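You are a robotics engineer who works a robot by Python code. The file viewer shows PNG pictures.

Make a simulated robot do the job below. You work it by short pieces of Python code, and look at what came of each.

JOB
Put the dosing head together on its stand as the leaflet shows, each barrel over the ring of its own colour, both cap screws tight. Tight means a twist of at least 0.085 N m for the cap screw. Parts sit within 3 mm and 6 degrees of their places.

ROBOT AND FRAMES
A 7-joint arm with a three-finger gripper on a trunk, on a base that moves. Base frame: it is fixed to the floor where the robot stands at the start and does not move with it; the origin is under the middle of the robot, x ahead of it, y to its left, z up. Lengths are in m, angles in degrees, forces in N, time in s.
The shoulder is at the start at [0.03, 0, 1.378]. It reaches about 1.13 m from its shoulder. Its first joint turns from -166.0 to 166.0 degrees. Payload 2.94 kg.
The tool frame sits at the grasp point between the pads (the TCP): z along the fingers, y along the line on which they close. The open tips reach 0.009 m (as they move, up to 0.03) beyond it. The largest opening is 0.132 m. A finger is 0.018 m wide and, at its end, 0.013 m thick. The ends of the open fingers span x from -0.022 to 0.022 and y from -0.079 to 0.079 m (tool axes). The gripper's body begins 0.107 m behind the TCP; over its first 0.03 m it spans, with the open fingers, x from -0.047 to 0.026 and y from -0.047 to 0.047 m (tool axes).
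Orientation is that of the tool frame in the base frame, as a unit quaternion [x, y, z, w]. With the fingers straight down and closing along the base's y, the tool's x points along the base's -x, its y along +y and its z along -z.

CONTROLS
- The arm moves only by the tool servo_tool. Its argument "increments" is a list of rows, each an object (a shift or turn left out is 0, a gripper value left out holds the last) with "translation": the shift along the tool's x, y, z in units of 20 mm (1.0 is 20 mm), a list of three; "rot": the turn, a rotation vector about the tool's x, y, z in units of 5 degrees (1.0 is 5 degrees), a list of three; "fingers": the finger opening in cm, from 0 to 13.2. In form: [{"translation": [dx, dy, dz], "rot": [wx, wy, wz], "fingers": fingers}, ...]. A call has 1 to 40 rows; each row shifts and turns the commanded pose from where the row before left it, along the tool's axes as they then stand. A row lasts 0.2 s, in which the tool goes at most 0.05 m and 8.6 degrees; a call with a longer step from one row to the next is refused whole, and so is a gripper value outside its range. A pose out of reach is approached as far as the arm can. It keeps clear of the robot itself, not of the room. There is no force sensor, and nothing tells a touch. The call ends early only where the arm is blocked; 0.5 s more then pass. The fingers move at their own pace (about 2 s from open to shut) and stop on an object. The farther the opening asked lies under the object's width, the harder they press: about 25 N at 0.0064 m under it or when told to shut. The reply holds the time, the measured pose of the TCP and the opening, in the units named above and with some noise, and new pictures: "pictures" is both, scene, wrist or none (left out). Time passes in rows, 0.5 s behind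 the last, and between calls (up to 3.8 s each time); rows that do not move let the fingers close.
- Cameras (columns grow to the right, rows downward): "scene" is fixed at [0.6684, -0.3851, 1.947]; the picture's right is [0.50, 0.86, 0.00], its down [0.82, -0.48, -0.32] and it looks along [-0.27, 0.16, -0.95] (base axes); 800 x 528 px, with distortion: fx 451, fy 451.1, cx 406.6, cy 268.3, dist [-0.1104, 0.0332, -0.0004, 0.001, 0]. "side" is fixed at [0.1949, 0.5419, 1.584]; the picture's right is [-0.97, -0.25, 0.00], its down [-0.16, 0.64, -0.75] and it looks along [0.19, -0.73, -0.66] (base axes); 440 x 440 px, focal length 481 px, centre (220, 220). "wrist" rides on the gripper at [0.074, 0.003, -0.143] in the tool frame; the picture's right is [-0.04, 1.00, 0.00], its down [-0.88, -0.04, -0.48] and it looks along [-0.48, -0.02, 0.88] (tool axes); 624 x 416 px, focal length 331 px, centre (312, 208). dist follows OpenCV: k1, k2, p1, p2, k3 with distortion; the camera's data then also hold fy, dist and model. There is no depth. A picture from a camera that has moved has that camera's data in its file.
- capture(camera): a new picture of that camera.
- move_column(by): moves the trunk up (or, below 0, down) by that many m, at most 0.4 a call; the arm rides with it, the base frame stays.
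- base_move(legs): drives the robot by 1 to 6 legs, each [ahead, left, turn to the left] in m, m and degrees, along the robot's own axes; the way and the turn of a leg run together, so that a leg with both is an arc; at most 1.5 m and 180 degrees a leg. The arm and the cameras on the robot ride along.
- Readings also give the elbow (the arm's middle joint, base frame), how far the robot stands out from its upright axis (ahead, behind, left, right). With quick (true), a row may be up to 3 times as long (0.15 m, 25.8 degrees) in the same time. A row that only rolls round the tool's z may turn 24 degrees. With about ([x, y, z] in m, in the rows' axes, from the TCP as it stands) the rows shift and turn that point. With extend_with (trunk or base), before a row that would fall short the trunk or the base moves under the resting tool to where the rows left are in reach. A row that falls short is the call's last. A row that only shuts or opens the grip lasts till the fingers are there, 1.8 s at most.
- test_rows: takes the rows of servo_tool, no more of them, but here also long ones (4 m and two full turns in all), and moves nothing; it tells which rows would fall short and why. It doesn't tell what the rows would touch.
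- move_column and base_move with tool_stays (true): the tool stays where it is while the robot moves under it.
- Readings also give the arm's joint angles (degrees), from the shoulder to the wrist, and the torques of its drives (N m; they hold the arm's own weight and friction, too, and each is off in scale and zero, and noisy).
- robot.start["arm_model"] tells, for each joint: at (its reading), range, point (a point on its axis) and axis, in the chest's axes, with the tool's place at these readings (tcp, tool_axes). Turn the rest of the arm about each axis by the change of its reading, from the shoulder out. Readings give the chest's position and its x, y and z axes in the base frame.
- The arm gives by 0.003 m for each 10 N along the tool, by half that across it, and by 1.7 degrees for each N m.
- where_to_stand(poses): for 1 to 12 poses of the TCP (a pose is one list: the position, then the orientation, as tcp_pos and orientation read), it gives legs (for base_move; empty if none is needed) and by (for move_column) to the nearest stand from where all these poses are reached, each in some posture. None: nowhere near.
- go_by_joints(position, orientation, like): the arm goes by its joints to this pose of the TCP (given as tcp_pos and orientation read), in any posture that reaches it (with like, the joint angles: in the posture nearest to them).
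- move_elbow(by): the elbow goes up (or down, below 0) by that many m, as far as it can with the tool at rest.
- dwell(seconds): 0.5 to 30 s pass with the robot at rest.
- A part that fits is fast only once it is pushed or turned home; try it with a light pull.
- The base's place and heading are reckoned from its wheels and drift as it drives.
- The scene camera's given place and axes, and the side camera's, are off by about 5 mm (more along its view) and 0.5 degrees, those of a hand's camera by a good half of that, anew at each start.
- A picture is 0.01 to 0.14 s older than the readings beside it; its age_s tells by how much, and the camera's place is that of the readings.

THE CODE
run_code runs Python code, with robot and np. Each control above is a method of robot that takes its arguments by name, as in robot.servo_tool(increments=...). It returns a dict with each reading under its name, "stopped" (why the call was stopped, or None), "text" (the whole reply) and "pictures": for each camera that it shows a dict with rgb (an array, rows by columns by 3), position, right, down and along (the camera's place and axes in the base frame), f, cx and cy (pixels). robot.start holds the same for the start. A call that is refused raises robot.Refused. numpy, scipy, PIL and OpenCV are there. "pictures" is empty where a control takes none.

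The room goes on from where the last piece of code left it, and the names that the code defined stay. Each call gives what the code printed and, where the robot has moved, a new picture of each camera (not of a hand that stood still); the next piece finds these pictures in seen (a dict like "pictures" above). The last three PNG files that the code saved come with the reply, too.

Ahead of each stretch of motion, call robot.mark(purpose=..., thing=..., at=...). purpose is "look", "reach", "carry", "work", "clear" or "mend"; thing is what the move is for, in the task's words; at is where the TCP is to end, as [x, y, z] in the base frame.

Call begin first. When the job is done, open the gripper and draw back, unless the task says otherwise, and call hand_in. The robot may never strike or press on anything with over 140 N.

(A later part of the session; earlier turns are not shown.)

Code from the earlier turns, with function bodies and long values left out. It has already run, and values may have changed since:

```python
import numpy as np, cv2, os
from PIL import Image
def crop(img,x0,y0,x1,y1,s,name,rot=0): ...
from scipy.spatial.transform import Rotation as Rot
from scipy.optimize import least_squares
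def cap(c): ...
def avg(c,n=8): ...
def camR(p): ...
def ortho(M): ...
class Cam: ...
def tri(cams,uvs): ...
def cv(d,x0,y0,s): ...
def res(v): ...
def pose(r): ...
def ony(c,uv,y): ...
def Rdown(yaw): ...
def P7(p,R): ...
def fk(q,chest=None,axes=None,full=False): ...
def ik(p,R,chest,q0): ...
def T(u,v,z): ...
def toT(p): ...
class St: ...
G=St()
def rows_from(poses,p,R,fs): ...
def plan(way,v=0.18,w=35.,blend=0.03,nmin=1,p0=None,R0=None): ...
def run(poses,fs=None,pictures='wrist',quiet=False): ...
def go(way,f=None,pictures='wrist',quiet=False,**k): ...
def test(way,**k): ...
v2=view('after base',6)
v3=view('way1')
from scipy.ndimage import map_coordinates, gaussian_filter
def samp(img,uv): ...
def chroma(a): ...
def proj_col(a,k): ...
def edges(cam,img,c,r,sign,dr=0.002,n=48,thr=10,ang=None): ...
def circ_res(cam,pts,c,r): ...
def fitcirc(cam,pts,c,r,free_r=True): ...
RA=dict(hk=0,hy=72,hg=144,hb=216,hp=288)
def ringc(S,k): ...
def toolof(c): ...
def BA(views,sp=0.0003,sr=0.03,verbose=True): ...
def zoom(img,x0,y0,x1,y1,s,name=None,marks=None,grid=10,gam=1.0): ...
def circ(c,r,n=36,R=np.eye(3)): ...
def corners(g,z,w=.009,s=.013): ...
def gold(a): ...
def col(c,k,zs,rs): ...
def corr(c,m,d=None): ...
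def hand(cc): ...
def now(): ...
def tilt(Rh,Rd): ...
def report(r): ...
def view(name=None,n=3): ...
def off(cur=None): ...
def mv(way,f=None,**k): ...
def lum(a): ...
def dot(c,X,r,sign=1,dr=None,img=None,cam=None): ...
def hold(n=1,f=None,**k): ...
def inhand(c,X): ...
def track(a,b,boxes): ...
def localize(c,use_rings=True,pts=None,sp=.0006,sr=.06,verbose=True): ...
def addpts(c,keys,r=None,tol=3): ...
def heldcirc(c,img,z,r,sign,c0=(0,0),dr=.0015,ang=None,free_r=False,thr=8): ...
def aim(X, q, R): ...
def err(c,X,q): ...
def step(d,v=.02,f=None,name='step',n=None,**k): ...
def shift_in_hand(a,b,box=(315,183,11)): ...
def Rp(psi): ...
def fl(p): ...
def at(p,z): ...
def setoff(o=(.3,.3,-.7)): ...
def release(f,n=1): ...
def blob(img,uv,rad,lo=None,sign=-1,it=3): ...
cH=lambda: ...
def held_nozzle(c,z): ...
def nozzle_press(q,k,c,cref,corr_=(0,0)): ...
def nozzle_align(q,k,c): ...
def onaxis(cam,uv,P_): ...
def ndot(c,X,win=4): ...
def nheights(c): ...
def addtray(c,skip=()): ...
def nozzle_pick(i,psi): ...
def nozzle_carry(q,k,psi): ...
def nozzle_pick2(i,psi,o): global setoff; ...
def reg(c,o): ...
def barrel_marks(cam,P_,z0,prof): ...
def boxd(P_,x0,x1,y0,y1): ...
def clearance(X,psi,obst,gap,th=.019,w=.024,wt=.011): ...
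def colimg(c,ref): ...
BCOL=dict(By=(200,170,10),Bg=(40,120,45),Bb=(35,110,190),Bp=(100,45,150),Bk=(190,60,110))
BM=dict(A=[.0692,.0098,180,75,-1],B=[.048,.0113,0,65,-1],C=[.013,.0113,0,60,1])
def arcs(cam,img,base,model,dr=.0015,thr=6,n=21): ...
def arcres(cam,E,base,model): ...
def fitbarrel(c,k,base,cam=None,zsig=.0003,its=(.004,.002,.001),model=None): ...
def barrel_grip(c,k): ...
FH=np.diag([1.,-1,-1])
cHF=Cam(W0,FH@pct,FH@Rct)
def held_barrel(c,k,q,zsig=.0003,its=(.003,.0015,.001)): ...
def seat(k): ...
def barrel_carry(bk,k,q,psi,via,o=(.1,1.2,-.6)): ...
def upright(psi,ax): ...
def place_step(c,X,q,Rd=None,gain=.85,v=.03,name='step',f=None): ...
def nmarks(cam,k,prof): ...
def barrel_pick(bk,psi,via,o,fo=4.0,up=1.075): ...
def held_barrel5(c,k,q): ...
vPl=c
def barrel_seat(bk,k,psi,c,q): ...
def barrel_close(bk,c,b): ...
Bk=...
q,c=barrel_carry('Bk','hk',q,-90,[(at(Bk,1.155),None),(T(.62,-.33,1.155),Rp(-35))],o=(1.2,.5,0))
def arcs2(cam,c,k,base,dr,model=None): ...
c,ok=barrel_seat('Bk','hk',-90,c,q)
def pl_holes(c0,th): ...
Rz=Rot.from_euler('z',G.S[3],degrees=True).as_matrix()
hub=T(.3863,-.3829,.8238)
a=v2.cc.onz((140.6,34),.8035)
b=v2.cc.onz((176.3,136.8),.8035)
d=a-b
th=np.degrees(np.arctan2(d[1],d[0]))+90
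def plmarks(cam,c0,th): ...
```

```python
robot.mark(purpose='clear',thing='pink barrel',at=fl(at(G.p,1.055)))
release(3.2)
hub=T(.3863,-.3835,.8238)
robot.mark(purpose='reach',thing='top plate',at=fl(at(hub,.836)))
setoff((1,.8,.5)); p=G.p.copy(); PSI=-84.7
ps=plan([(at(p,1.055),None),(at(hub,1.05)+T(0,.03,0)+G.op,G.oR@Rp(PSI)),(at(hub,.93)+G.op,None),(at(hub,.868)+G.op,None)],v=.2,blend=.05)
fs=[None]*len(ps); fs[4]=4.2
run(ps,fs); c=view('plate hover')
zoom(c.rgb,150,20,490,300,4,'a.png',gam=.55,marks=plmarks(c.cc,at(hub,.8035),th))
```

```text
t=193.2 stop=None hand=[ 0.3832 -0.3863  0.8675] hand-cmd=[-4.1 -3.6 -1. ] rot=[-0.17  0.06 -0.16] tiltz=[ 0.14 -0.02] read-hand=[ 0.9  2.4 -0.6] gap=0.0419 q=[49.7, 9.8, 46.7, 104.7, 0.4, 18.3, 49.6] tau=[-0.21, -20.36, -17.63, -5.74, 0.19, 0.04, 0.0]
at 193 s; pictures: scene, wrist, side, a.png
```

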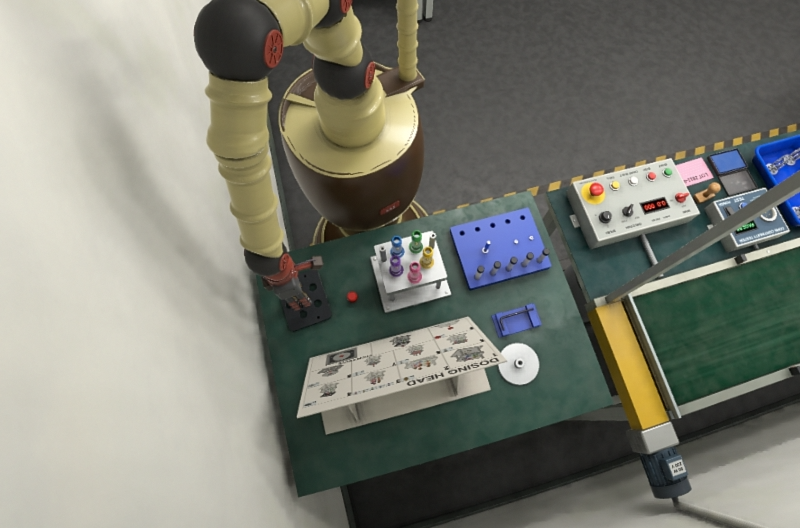

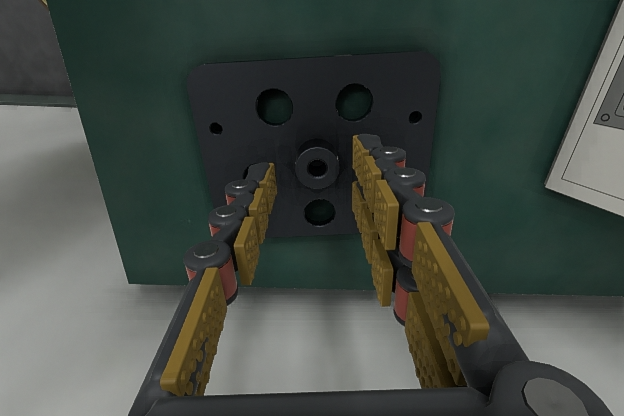

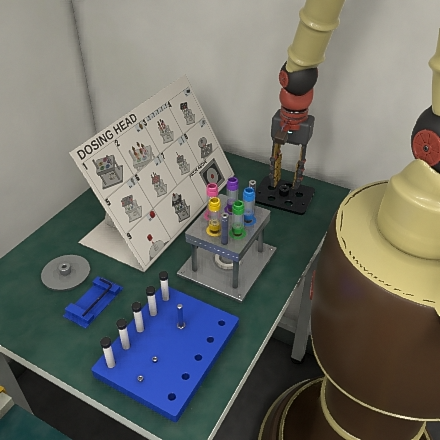

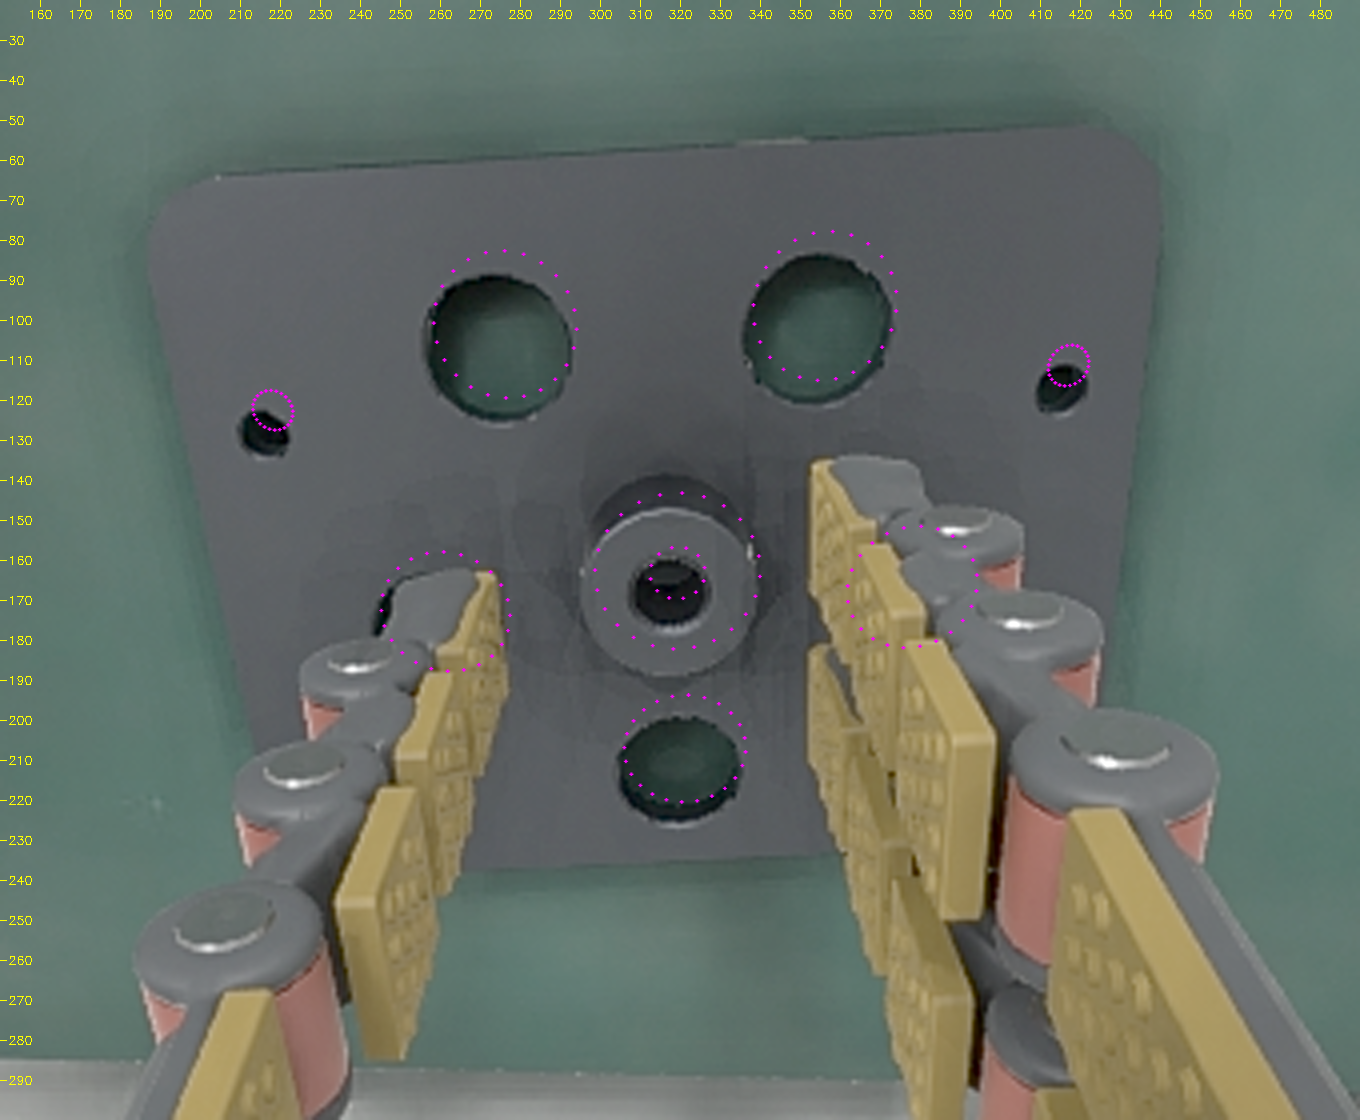

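```python
PLH=pl_holes(np.zeros(3),0); PLR=dict(h=.0107,s=.0032)
def subcam(cam,pos,R): return Cam(cam.p,R.T@(cam.pos-pos),R.T@cam.R)
def plR(x): return Rot.from_rotvec([x[4],x[5],0]).as_matrix()@Rot.from_euler('z',x[3]).as_matrix()
def fitplate(c,cam,x0,keys=('hb','hg','hk','sA','sB'),img=None,sign=1,tilt_sig=.05,zsig=.01,its=(.005,.003,.0015,.001),thr=4,freer=True):
    img=c.f32[...,0]+c.f32[...,2]-c.f32[...,1]*.7 if img is None else img; x=np.r_[x0[:6],PLR['h'],PLR['s']]
    for dr in its:
        sc=subcam(cam,x[:3],plR(x))
        E={k:edges(sc,img,PLH[k],x[6] if k[0]=='h' else x[7],sign,dr if k[0]=='h' else min(dr,.0022),n=48 if k[0]=='h' else 24,thr=thr) for k in keys}
        def f(y):
            sc=subcam(cam,y[:3],plR(y))
            return np.r_[np.concatenate([circ_res(sc,E[k],PLH[k],y[6] if k[0]=='h' else y[7]) for k in E if len(E[k])])/.3,(y[4:6]-x0[4:6])/np.radians(tilt_sig),(y[2]-x0[2])/zsig,(y[6:]-[PLR['h'],PLR['s']])/(.001 if freer else 1e-5)]
        s=least_squares(f,x,loss='cauchy' if dr<.002 else 'soft_l1',x_scale=[1e-3]*3+[.02]*3+[1e-3]*2); x=s.x
    return x,E,np.median(abs(s.fun))*.3
hub2=c.cc.onz((317.4,168),.8238)
x,E,md=fitplate(c,c.cc,np.r_[at(hub2,.8035),np.radians(th),0,0]); print(toT(x[:3]),np.degrees(x[3:6]),x[6:],md,{k:len(e) for k,e in E.items()})
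x2,_,md=fitplate(c,c.cc,x,tilt_sig=3); print(toT(x2[:3]),np.degrees(x2[3:6]),x2[6:],md)
zoom(c.rgb,190,60,450,240,5,'a.png',gam=.55,marks=list(E.values()))
p,R=hand(c.cc); print('in hand',R.T@(x[:3]-p), 'hand yaw',np.degrees(np.arctan2(-R[1,0],-R[0,0])))
```

```text
[ 0.3853 -0.3865  0.8056] [260.651    0.0041   0.0216] [0.0107 0.0037] 0.259092192406987 {'hb': 47, 'hg': 48, 'hk': 48, 'sA': 24, 'sB': 24}
[ 0.3854 -0.3865  0.8056] [260.527    0.1138   0.6957] [0.0107 0.0037] 0.2426828984063751
in hand [-0.0004  0.0019  0.0619] hand yaw -99.76102400660362
at 193 s; pictures: a.png
```

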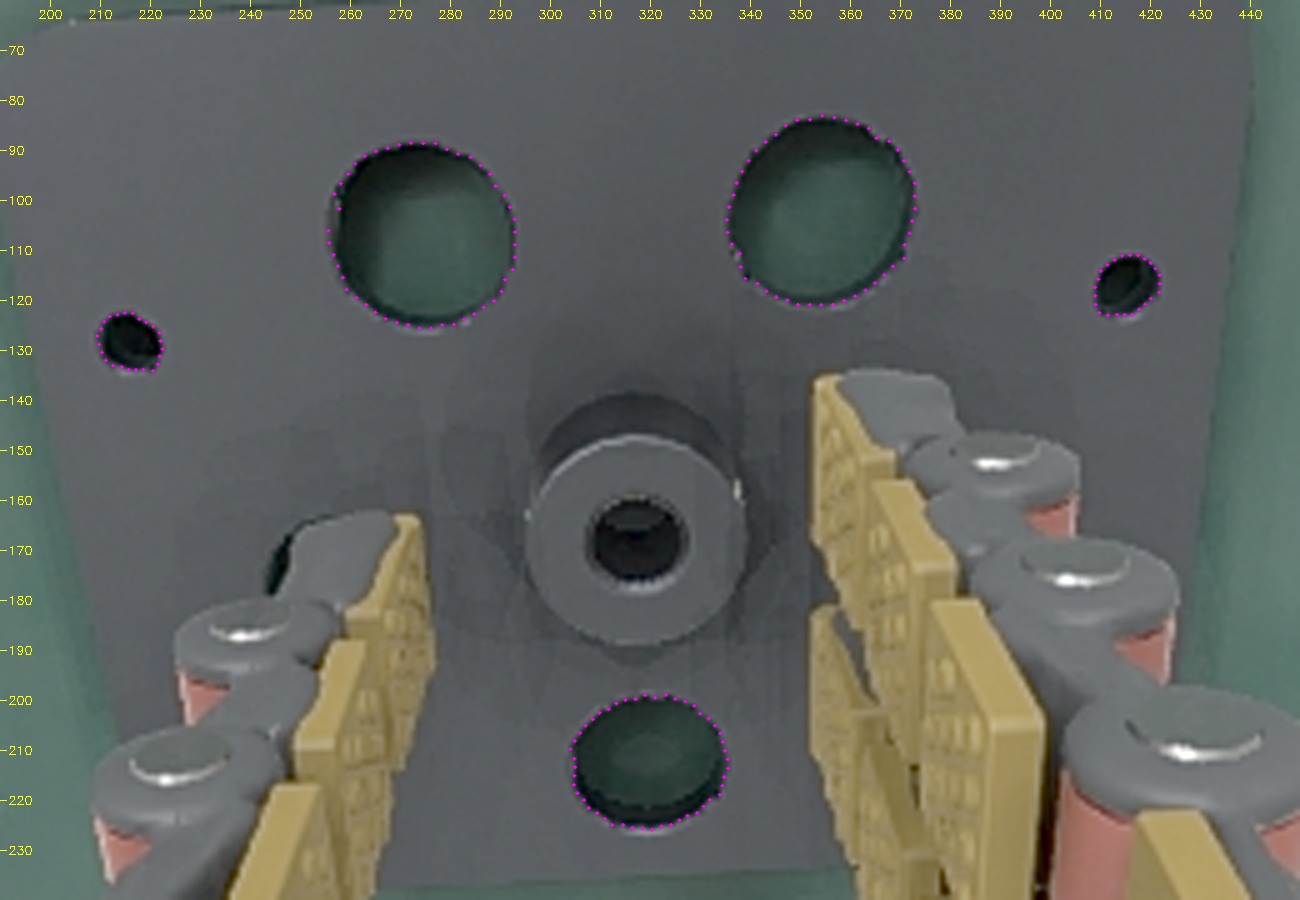

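```python
PLR.update(h=.0107,s=.0037)
d=R@np.array([-.0004*.7,.0016*.7,0])+[0,0,-.0294]
go([(G.p+[d[0],d[1],-.005],None),(G.p+d,None)],v=.06,blend=.01,quiet=True); c1=view('plate at')
def heldplate(c,x0,**k):
    x,E,md=fitplate(c,cHF,x0,**k); print('plate in hand',FH@x[:3],'yaw,tilt',np.round(np.degrees(x[3:6]),2),x[6:],round(md,2),{j:len(e) for j,e in E.items()}); return x,E
xh,E=heldplate(c1,np.r_[0,0,-.0325,np.pi,0,0])
e=(FH@xh[:3])[:2]-[0,.0003]
if np.linalg.norm(e)>.001:
    e=G.R@np.r_[e*.7,0]; r=run([(G.p+e,G.R),(G.p+e,G.R)],[None,0.0])
else: r=hold(1,0.0)
c2=view('plate grip'); xh,E=heldplate(c2,xh); heldplate(c2,xh,tilt_sig=3)
zoom(c2.rgb,170,50,470,280,4,'a.png',gam=.55,marks=list(E.values()))
```

```text
plate in hand [-0.0003  0.0005  0.0323] yaw,tilt [180.41   0.01  -0.01] [0.0107 0.0036] 0.24 {'hb': 48, 'hg': 48, 'hk': 48, 'sA': 24, 'sB': 24}
t=195.6 stop=None hand=[ 0.3852 -0.3879  0.8382] hand-cmd=[-3.3 -5.  -0.9] rot=[ 0.06  0.28 -0.07] tiltz=[-0.08  0.21] read-hand=[ 0.8  4.6 -0.7] gap=0.0246 q=[49.6, 13.5, 48.1, 102.4, 0.4, 15.9, 49.6] tau=[0.39, -21.43, -18.18, -6.11, 0.21, -0.14, -0.13]
plate in hand [0.0003 0.0002 0.0323] yaw,tilt [180.26   0.02  -0.  ] [0.0108 0.0036] 0.28 {'hb': 48, 'hg': 48, 'hk': 48, 'sA': 24, 'sB': 24}
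plate in hand [0.0003 0.0002 0.0324] yaw,tilt [180.22   0.25   0.08] [0.0108 0.0036] 0.27 {'hb': 48, 'hg': 48, 'hk': 48, 'sA': 24, 'sB': 24}
at 196 s; pictures: scene, wrist, side, a.png
```

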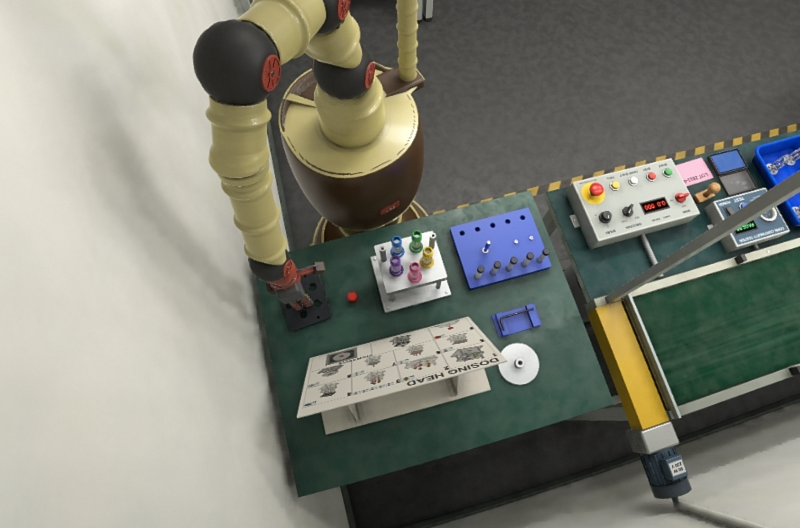

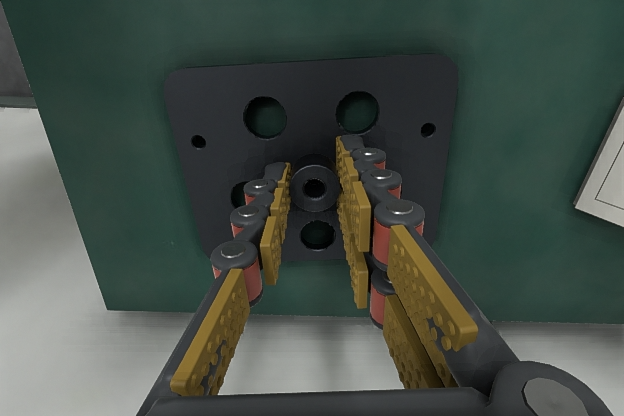

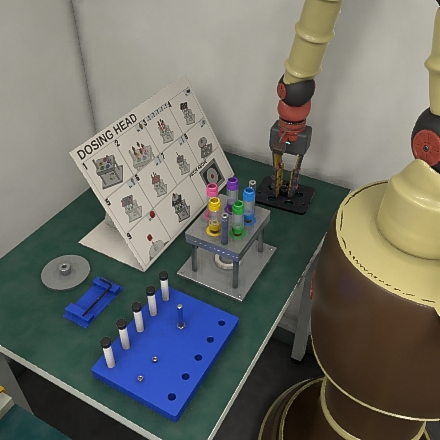

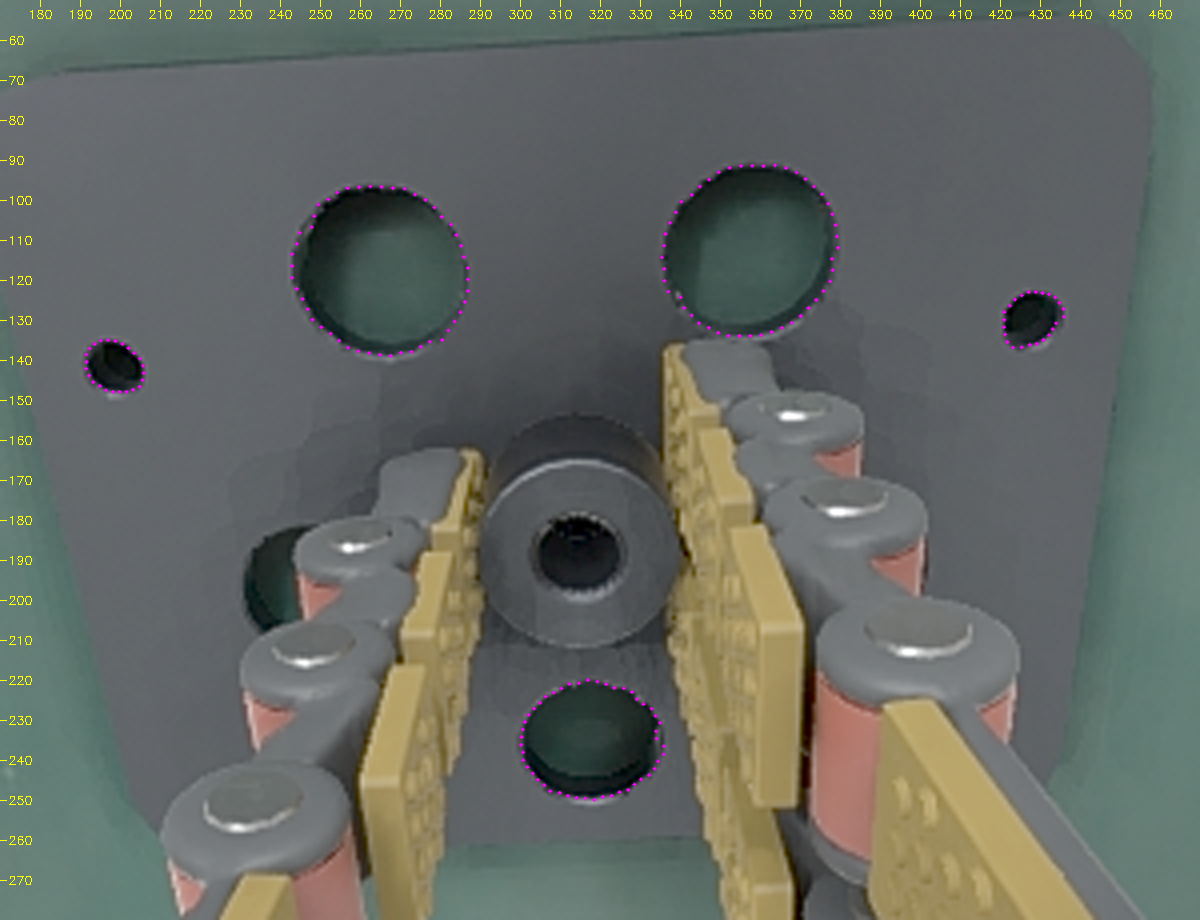

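```python
SC=G.S[:3].copy(); qP=FH@xh[:3]; psiP=G.S[3]+15-0.25; ZPL=1.0013
Rg=Rp(psiP); tgt=aim(at(SC,ZPL),qP,Rg); print(toT(tgt),psiP)
robot.mark(purpose='carry',thing='top plate',at=fl(tgt))
p=G.p.copy(); R0=G.R.copy(); setoff((1.0,.7,.3))
ps=plan([(at(p,.90),None),(at(p,1.07)+T(0,.03,0),G.oR@Rp(-55)),(at(tgt,1.085)+G.op,G.oR@Rg),(at(tgt,1.053)+G.op,None)],v=.15,w=30,blend=.03)
run(ps); c=view('plate over'); localize(c)
img=c.f32.max(2)
xh2,E=heldplate(c,xh,img=c.f32[...,0],its=(.001,.001))
zoom(c.rgb,150,0,480,290,4,'a.png',gam=.6,marks=plmarks(cHF,xh[:3],np.degrees(xh[3])))
```

```text
[ 0.3975 -0.0958  1.0336] -0.0003828695055378972
t=200.7 stop=None hand=[ 0.4004 -0.0959  1.0536] hand-cmd=[ 1.9 -0.8  0.3] rot=[-0.18  0.23 -0.09] tiltz=[-0.03 -0.03] read-hand=[0.2 1.  0.2] gap=0.0246 q=[7.8, -13.4, 35.0, 118.9, 0.2, 39.2, 6.9] tau=[0.3, -12.89, -16.84, -11.76, 0.03, -0.01, 0.0]
loc plate over {'hy': 20} [] d [-0.19  0.45  0.13] [0.02 0.   0.01] med 0.128 hand [ 0.4002 -0.0954  1.0538] tilt [-0.04 -0.01] hand-cmd [ 1.69 -0.32  0.46]
plate in hand [0.0001 0.0004 0.0329] yaw,tilt [180.06   0.02  -0.02] [0.011  0.0038] 0.26 {'hb': 39, 'hg': 44, 'hk': 37, 'sA': 23, 'sB': 24}
at 201 s; pictures: scene, wrist, side, a.png
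```

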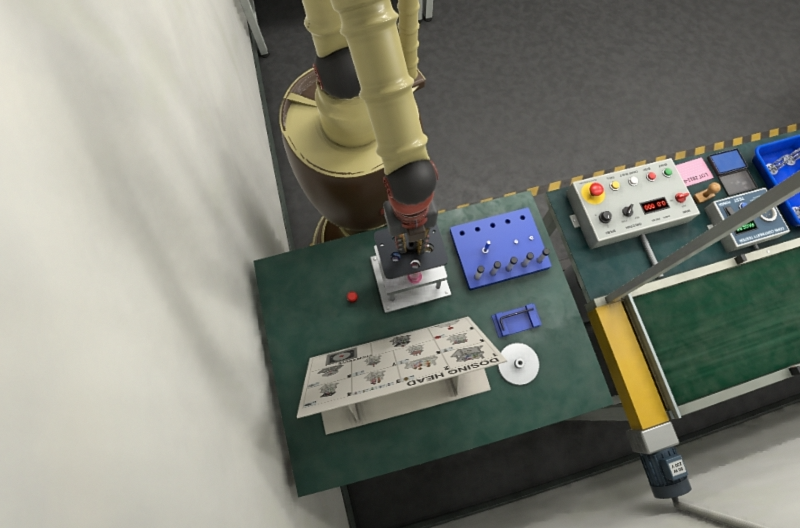

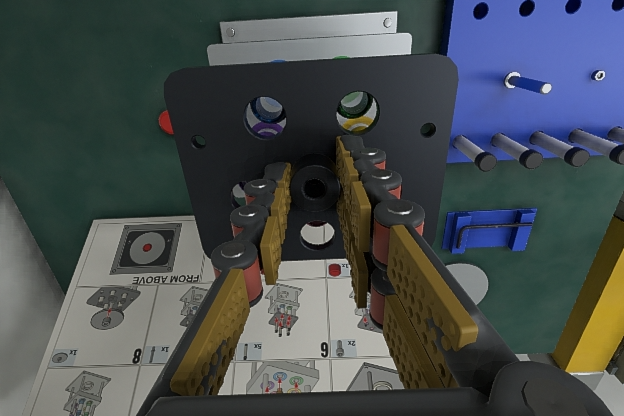

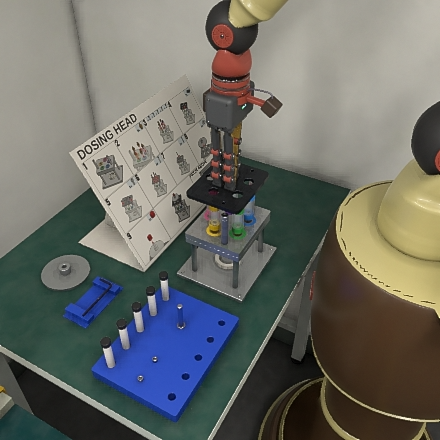

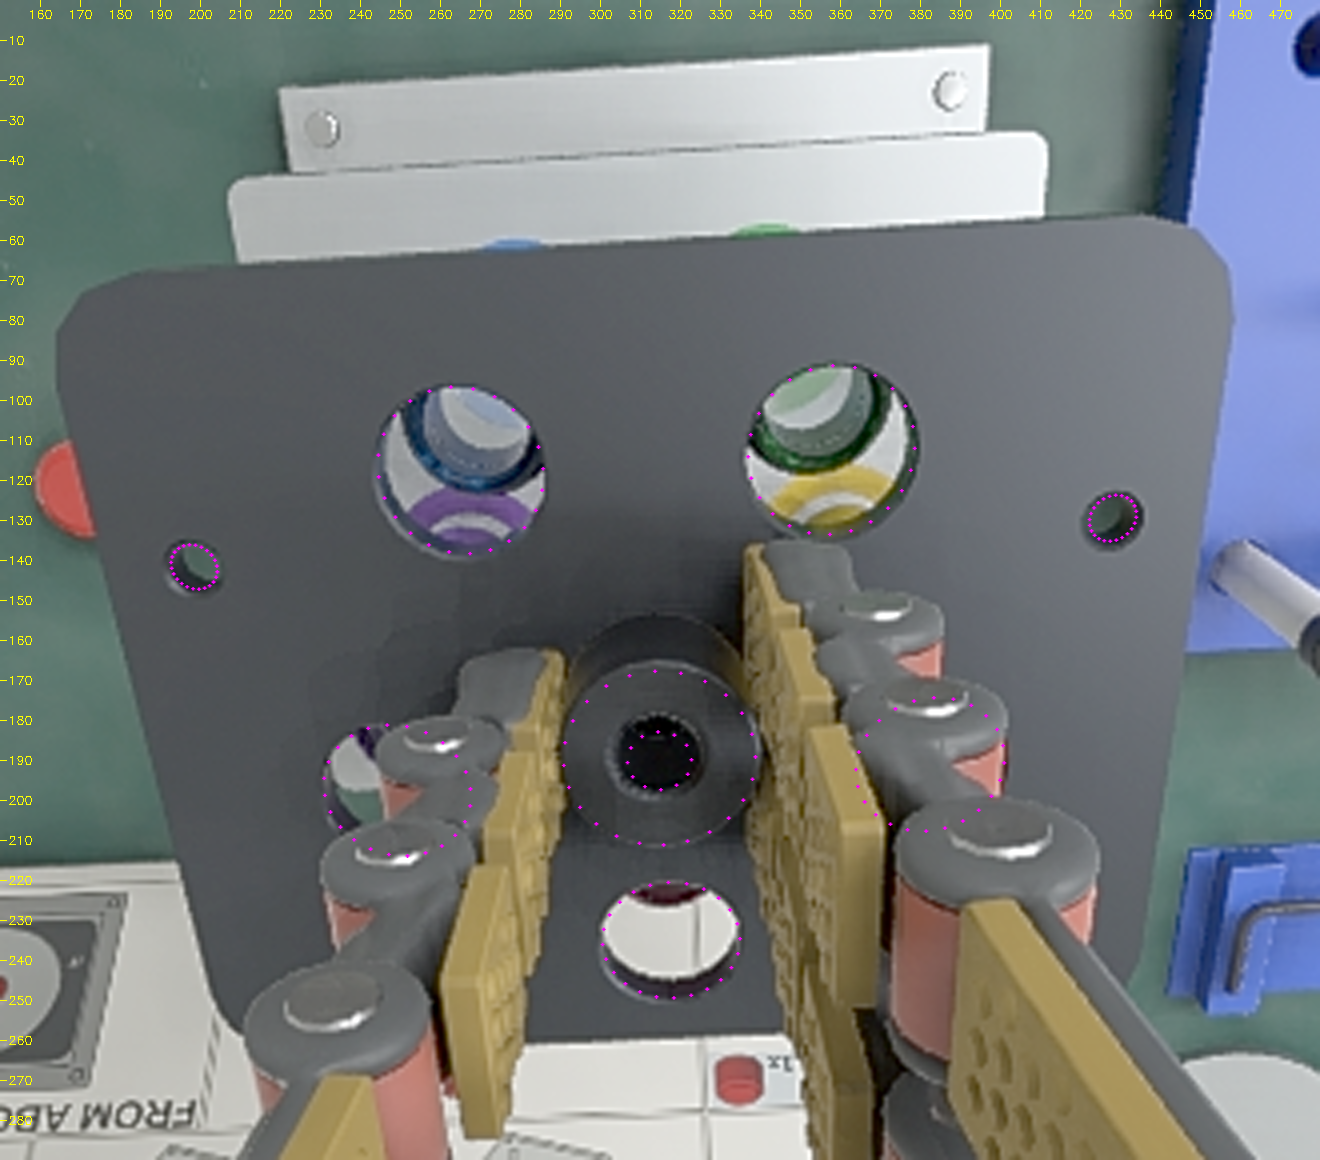

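```python
iK=[i for i,v in enumerate(G.views) if v.name=='hover Bk'][0]; iP=[i for i,v in enumerate(G.views) if v.name=='hover Bp'][0]
BK=dict(hk='Bk',hy='By',hg='Bg',hb='Bb',hp='Bp'); NECK={}
for k in ['hy','hg','hb']:
    L=[]
    for v in G.views[iK:iK+4]+G.views[iP:iP+5]:
        b,E,md=fitbarrel(v,BK[k],seat(k)+[0,0,.0001],its=(.0015,.001),model={j:BM[j] for j in 'AB'},zsig=.00005); L.append(toT(b-seat(k))*1e3)
    print(k,np.round(L,2)[:,:2].T); NECK[k]=seat(k)+T(*np.median(L,0))*1e-3
def ledges(cam,img,A,B,nrm,sign,dr=.003,n=14,thr=15):
    out=[]; H_,W_=img.shape
    for t in np.linspace(0,1,n):
        X=A+(B-A)*t+np.outer(np.linspace(-dr,dr,41),nrm); uv=cam.proj(X)
        if uv[:,0].min()<1 or uv[:,0].max()>W_-1 or uv[:,1].min()<1 or uv[:,1].max()>H_-1: continue
        v=samp(img,uv)*sign; g=np.gradient(gaussian_filter(v,1.5)); j=g.argmax()
        if j<3 or j>37: continue
        a=j;b=j
        while a>0 and g[a-1]>.35*g[j]: a-=1
        while b<40 and g[b+1]>.35*g[j]: b+=1
        if v[b]-v[a]<thr: continue
        w=g[a:b+1]-.35*g[j]; jj=(w*np.arange(a,b+1)).sum()/w.sum(); out.append([np.interp(jj,np.arange(41),uv[:,0]),np.interp(jj,np.arange(41),uv[:,1])])
    return np.array(out).reshape(-1,2)
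def SF(x,y,z): return at(SC+Rz@[x,y,0],z)
def toS(X): return (np.array(X)-at(SC,0))@Rz
segs=dict(L=(SF(-.052,-.075,SC[2]),SF(-.04,-.075,SC[2]),-Rz[:,1]),R=(SF(-.052,.075,SC[2]),SF(-.04,.075,SC[2]),Rz[:,1]),FL=(SF(-.057,-.071,SC[2]),SF(-.057,-.066,SC[2]),-Rz[:,0]),FR=(SF(-.057,.067,SC[2]),SF(-.057,.071,SC[2]),-Rz[:,0]),
 bL=(SF(-.077,-.09,.8055),SF(-.06,-.09,.8055),-Rz[:,1]),bR=(SF(-.077,.09,.8055),SF(-.06,.09,.8055),Rz[:,1]),bF=(SF(-.08,-.08,.8055),SF(-.08,.08,.8055),-Rz[:,0]))
c.cc=corr(c,G.m)
for v in [v2,v3,G.views[21],G.views[iP],G.views[iP+1],c]:
    o={}
    for k,(A,B,n_) in segs.items():
        e=ledges(v.cc,lum(v.f32),A,B,n_,-1,dr=.004,thr=40)
        if len(e)>3: X=toS(v.cc.onz(e,A[2])); o[k]=round(np.median(X[:,0 if 'F' in k else 1])*1e3,2)
    print(v.name,o)
for k in ['hb','hg']:
    img=lum(c.f32); a0=np.degrees(np.arctan2(*(c.cc.pos-NECK[k])[[1,0]]))
    X=NECK[k]+[0,0,.0703]
    for dr in (.003,.0015):
        e=edges(c.cc,c.f32.min(2),X,.0099,1,dr,n=21,thr=15,ang=(a0+180-55,a0+180+55)); X,rr,md=fitcirc(c.cc,e,X,.0099,False)
    print(k,'neck seen - neck known',np.round(toT(X-NECK[k])[:2]*1e3,2),md,len(e))
```

```text
hy [[ 0.7   0.57  0.7   0.72  0.3   0.29  0.34  0.27  0.32]
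 [ 0.49  0.43  0.45  0.49 -0.17 -0.14 -0.07 -0.08 -0.18]]
hg [[ 0.49  0.32  0.44  0.4  -0.28 -0.32 -0.25 -0.28 -0.2 ]
 [ 1.24  1.12  1.18  1.22  0.71  0.78  0.81  0.78  0.73]]
hb [[0.75 0.63 0.84 0.83 0.11 0.16 0.16 0.26 0.19]
 [0.25 0.14 0.27 0.34 0.29 0.33 0.38 0.48 0.41]]
after base {'L': np.float64(-74.63), 'R': np.float64(75.01), 'bL': np.float64(-89.41), 'bR': np.float64(90.15), 'bF': np.float64(-79.33)}
way1 {'L': np.float64(-74.84), 'bL': np.float64(-90.45), 'bR': np.float64(89.6), 'bF': np.float64(-79.03)}
hover hp {'L': np.float64(-74.87), 'R': np.float64(74.82), 'bL': np.float64(-89.99), 'bR': np.float64(90.1)}
hover Bp {'L': np.float64(-74.9), 'R': np.float64(74.97), 'bL': np.float64(-89.82), 'bF': np.float64(-79.29)}
step {'L': np.float64(-74.89), 'R': np.float64(74.93), 'bL': np.float64(-90.03)}
plate over {'L': np.float64(-75.54), 'R': np.float64(74.21), 'bL': np.float64(-91.08), 'bR': np.float64(88.86), 'bF': np.float64(-79.02)}
hb neck seen - neck known [ 0.47 -0.99] 0.1753298638343922 21
hg neck seen - neck known [ 0.79 -0.36] 0.2993038115700571 21
at 201 s; pictures: none, as the robot has not moved
```

```python
NECK=dict(hy=seat('hy')+T(.5,0,0)*1e-3,hg=seat('hg')+T(-.1,.8,0)*1e-3,hb=seat('hb')+T(.3,.3,0)*1e-3,hk=seat('hk'),hp=seat('hp'))
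LINES=dict(L=(SF(-.052,-.07487,SC[2]),SF(-.038,-.07487,SC[2]),-Rz[:,1]),R=(SF(-.052,.07492,SC[2]),SF(-.038,.07492,SC[2]),Rz[:,1]),
 bL=(SF(-.077,-.09,.8055),SF(-.06,-.09,.8055),-Rz[:,1]),bR=(SF(-.077,.09,.8055),SF(-.06,.09,.8055),Rz[:,1]),bF=(SF(-.07925,-.08,.8055),SF(-.07925,.08,.8055),-Rz[:,0]))
def lres(cam,e,A,B):
    a,b=cam.proj(A),cam.proj(B); t=(b-a)/np.linalg.norm(b-a); return (e-a)@np.array([-t[1],t[0]])
def loc2(c,neck=('hb','hg')):
    cc=corr(c,G.m); E={}
    for it,dr in enumerate((.003,.0015)):
        E={k:ledges(cc,lum(c.f32),A,B,n_,-1,dr=dr*1.3,thr=50) for k,(A,B,n_) in LINES.items()}
        N={}
        for k in neck:
            X=NECK[k]+[0,0,.0698]; a0=np.degrees(np.arctan2(*(cc.pos-X)[[1,0]])); N[k]=(X,edges(cc,c.f32.min(2),X,.0099,1,dr*.8,n=15,thr=30,ang=(a0+180-45,a0+180+45)))
        def f(d):
            q=corr(c,G.m,d); r=[d[:3]/.0008,d[3:]/np.radians(.06)]
            for k,e in E.items():
                if len(e): r.append(lres(q,e,*LINES[k][:2])/.5)
            for k,(X,e) in N.items():
                if len(e): r.append(circ_res(q,e,X,.0099)/1.5)
            return np.concatenate(r)
        s=least_squares(f,np.zeros(6),x_scale=1e-3,loss='soft_l1'); cc=corr(c,G.m,s.x)
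    c.cc=cc;c.d=s.x; p,R=hand(cc); Rpl=R@FH@plR(xh); yaw=(np.degrees(np.arctan2(Rpl[1,0],Rpl[0,0]))-G.S[3]+180)%360-180
    e=toT(p+R@qP-at(SC,ZPL))*1e3
    print('loc2',{k:len(e_) for k,e_ in E.items()},{k:len(v[1]) for k,v in N.items()},'d',np.round(toT(s.x[:3])*1e3,2),'plate-target',np.round(e,2),'yaw',round(yaw,2),'tilt',np.round(np.degrees(toT(R[:,2])[:2]),2),'hand-cmd',np.round(toT(p-G.p)*1e3,2),G.last['joint torques'])
    return e,yaw
e,yaw=loc2(c)
def pstep(d,dyaw=0,v=.03):
    go([(G.p+T(*d)*1e-3,Rot.from_euler('z',dyaw,degrees=True).as_matrix()@G.R)],v=v,quiet=True); c=view('plate step'); return c
c=pstep([-(e[0]-.1)*.8,-(e[1]-.2)*.6,-(e[2]-10.2)]); e,yaw=loc2(c)
zoom(c.rgb,170,0,470,270,4,'a.png',gam=.6)
```

```text
loc2 {'L': 4, 'R': 4, 'bL': 13, 'bR': 13, 'bF': 14} {'hb': 14, 'hg': 15} d [-0.84  0.22 -0.2 ] plate-target [ 2.25  0.41 19.91] yaw 0.02 tilt [0.04 0.08] hand-cmd [ 1.23 -0.34  0.22] [0.3, -12.89, -16.84, -11.76, 0.03, -0.01, 0.0]
loc2 {'L': 0, 'R': 1, 'bL': 14, 'bR': 14, 'bF': 14} {'hb': 8, 'hg': 15} d [-1.1   0.59 -0.79] plate-target [-1.23  0.14 10.12] yaw -0.1 tilt [0.12 0.09] hand-cmd [-0.58 -0.49  0.15] [-0.91, -13.03, -17.06, -10.79, 0.02, -0.06, -0.03]
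at 202 s; pictures: scene, wrist, side, a.png
```

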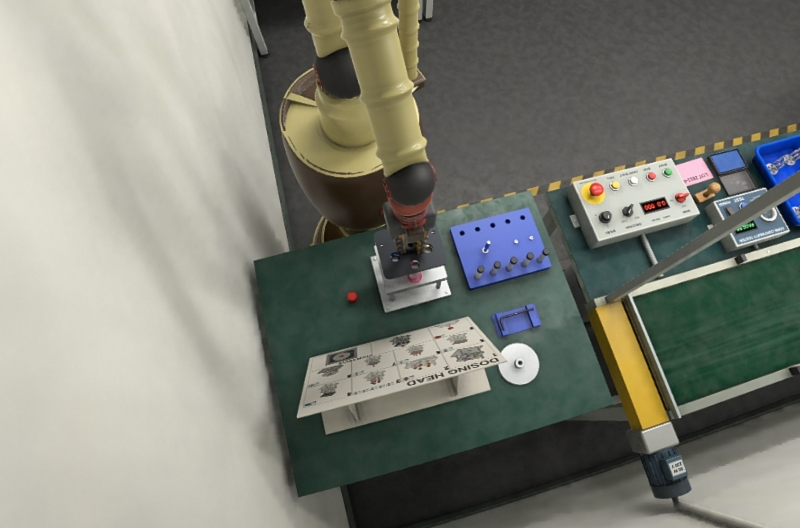

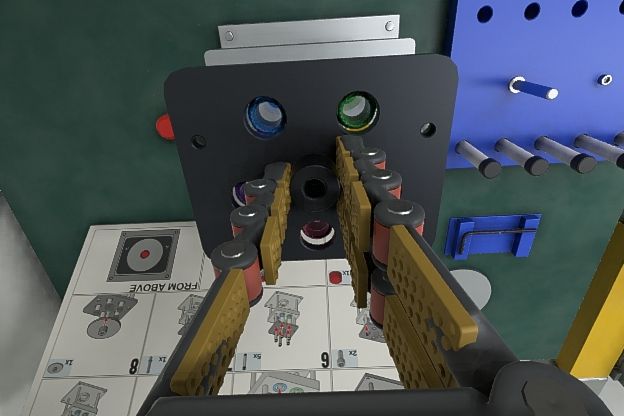

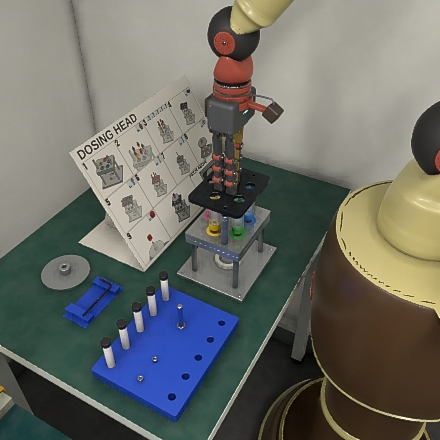

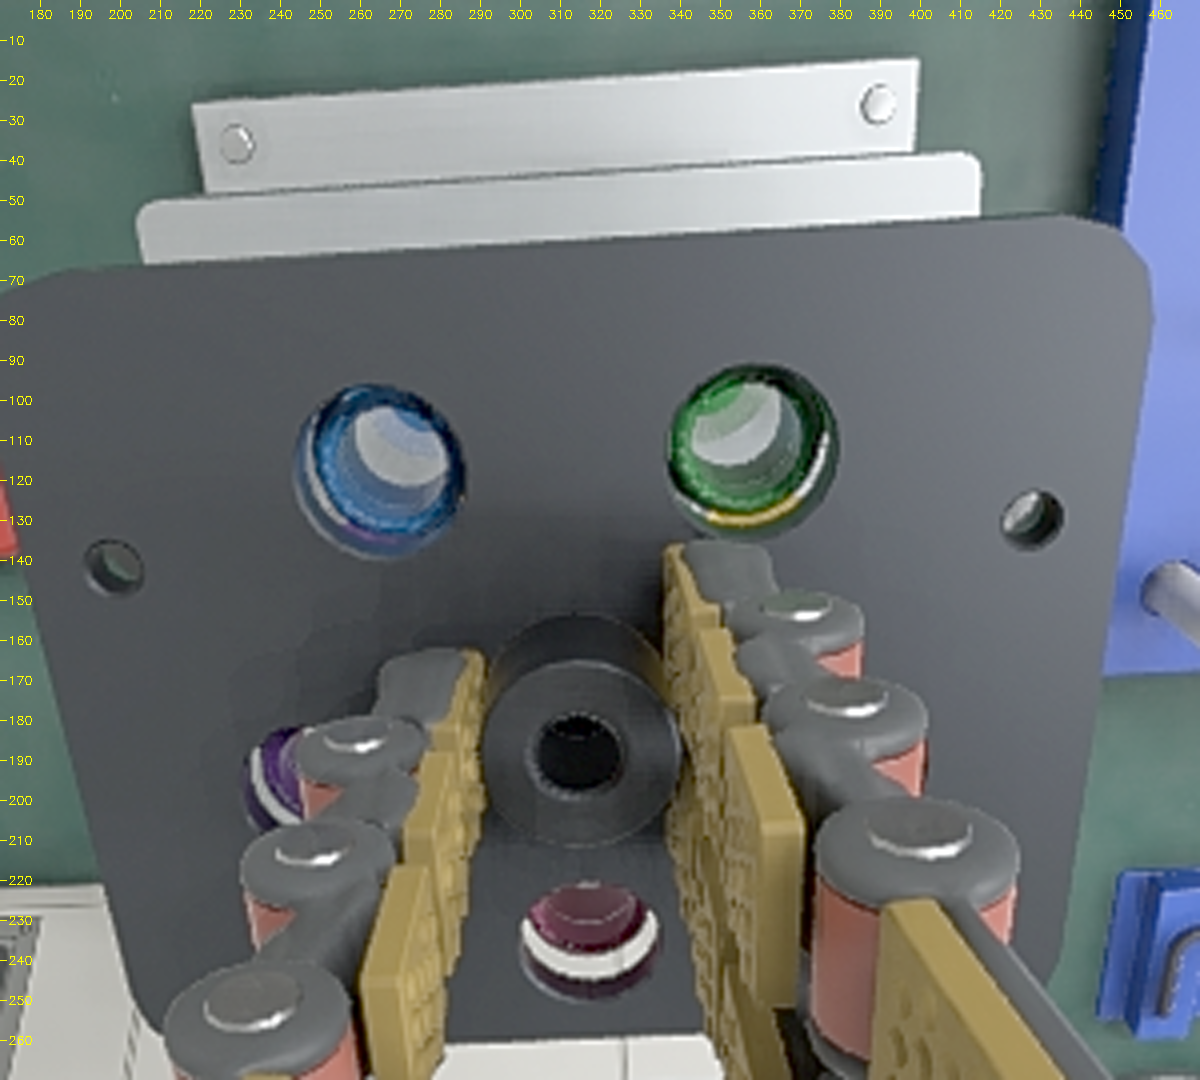

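```python
def neckmarks(c): return [c.cc.proj(circ(NECK[k]+[0,0,.0698],.0099,30)) for k in NECK]
a=zoom(c.rgb,225,80,395,260,4,gam=.6,marks=neckmarks(c))
c=pstep([.7,0,-1.8],v=.02); e,yaw=loc2(c)
b=zoom(c.rgb,225,80,395,260,4,gam=.6,marks=neckmarks(c)); Image.fromarray(np.hstack([a,b])).save('a.png')
```

```text
loc2 {'L': 1, 'R': 1, 'bL': 14, 'bR': 14, 'bF': 14} {'hb': 7, 'hg': 15} d [-1.41  0.25  0.12] plate-target [-0.07  0.57  7.42] yaw 0.03 tilt [0.03 0.03] hand-cmd [-0.06 -0.03 -0.76] [0.13, -13.38, -17.16, -10.17, 0.09, -0.02, -0.01]
at 203 s; pictures: scene, wrist, side, a.png
```

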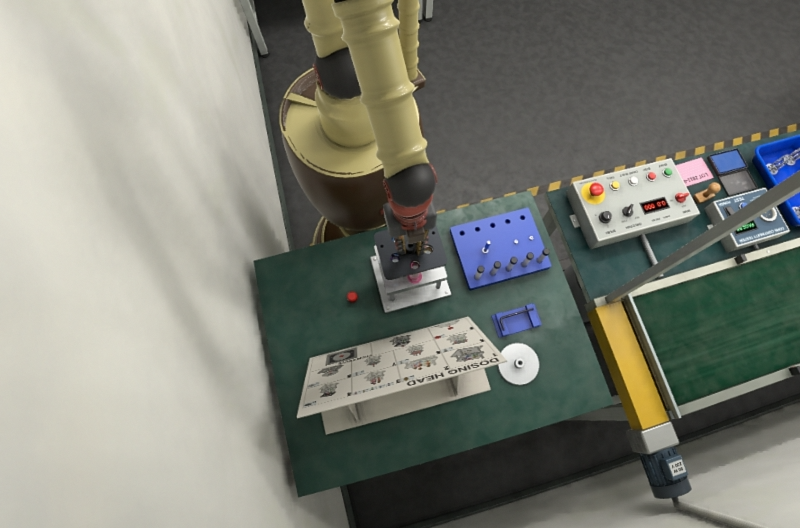

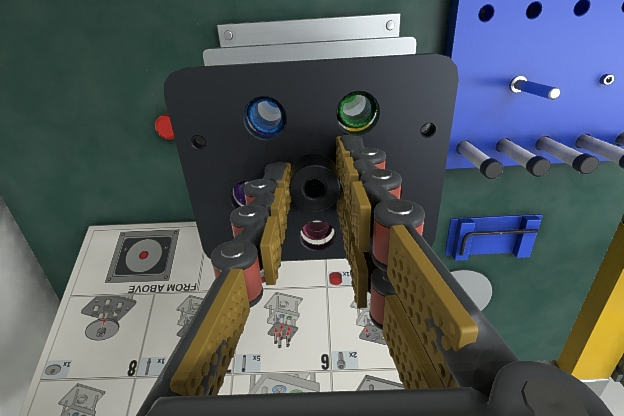

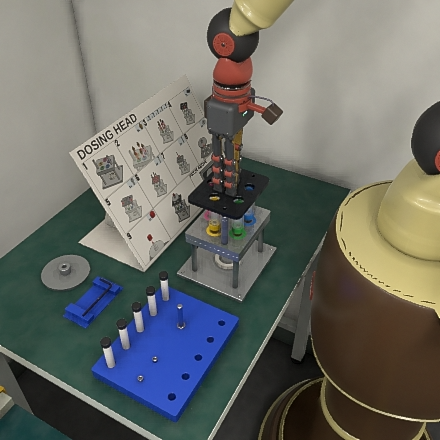

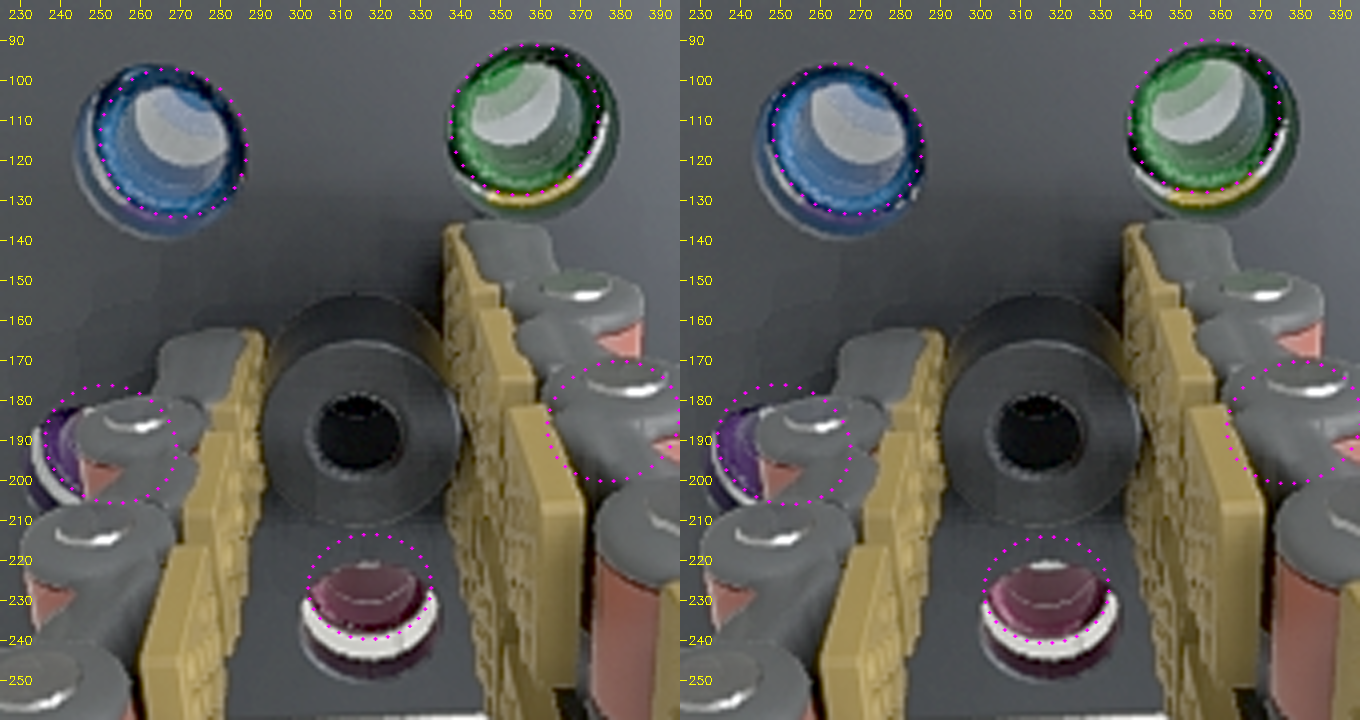

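```python
c=pstep([0,-.1,-5.5],v=.012); e,yaw=loc2(c,neck=())
zoom(c.rgb,170,70,470,270,4,'a.png',gam=.6,marks=neckmarks(c))
```

```text
loc2 {'L': 1, 'R': 1, 'bL': 14, 'bR': 14, 'bF': 14} {} d [-0.86  0.06  0.15] plate-target [ 0.4  -0.2   2.99] yaw 0.01 tilt [-0.01  0.01] hand-cmd [ 0.43 -0.68  0.32] [-0.27, -13.55, -17.61, -10.86, -0.03, 0.06, -0.08]
at 204 s; pictures: scene, wrist, side, a.png
```

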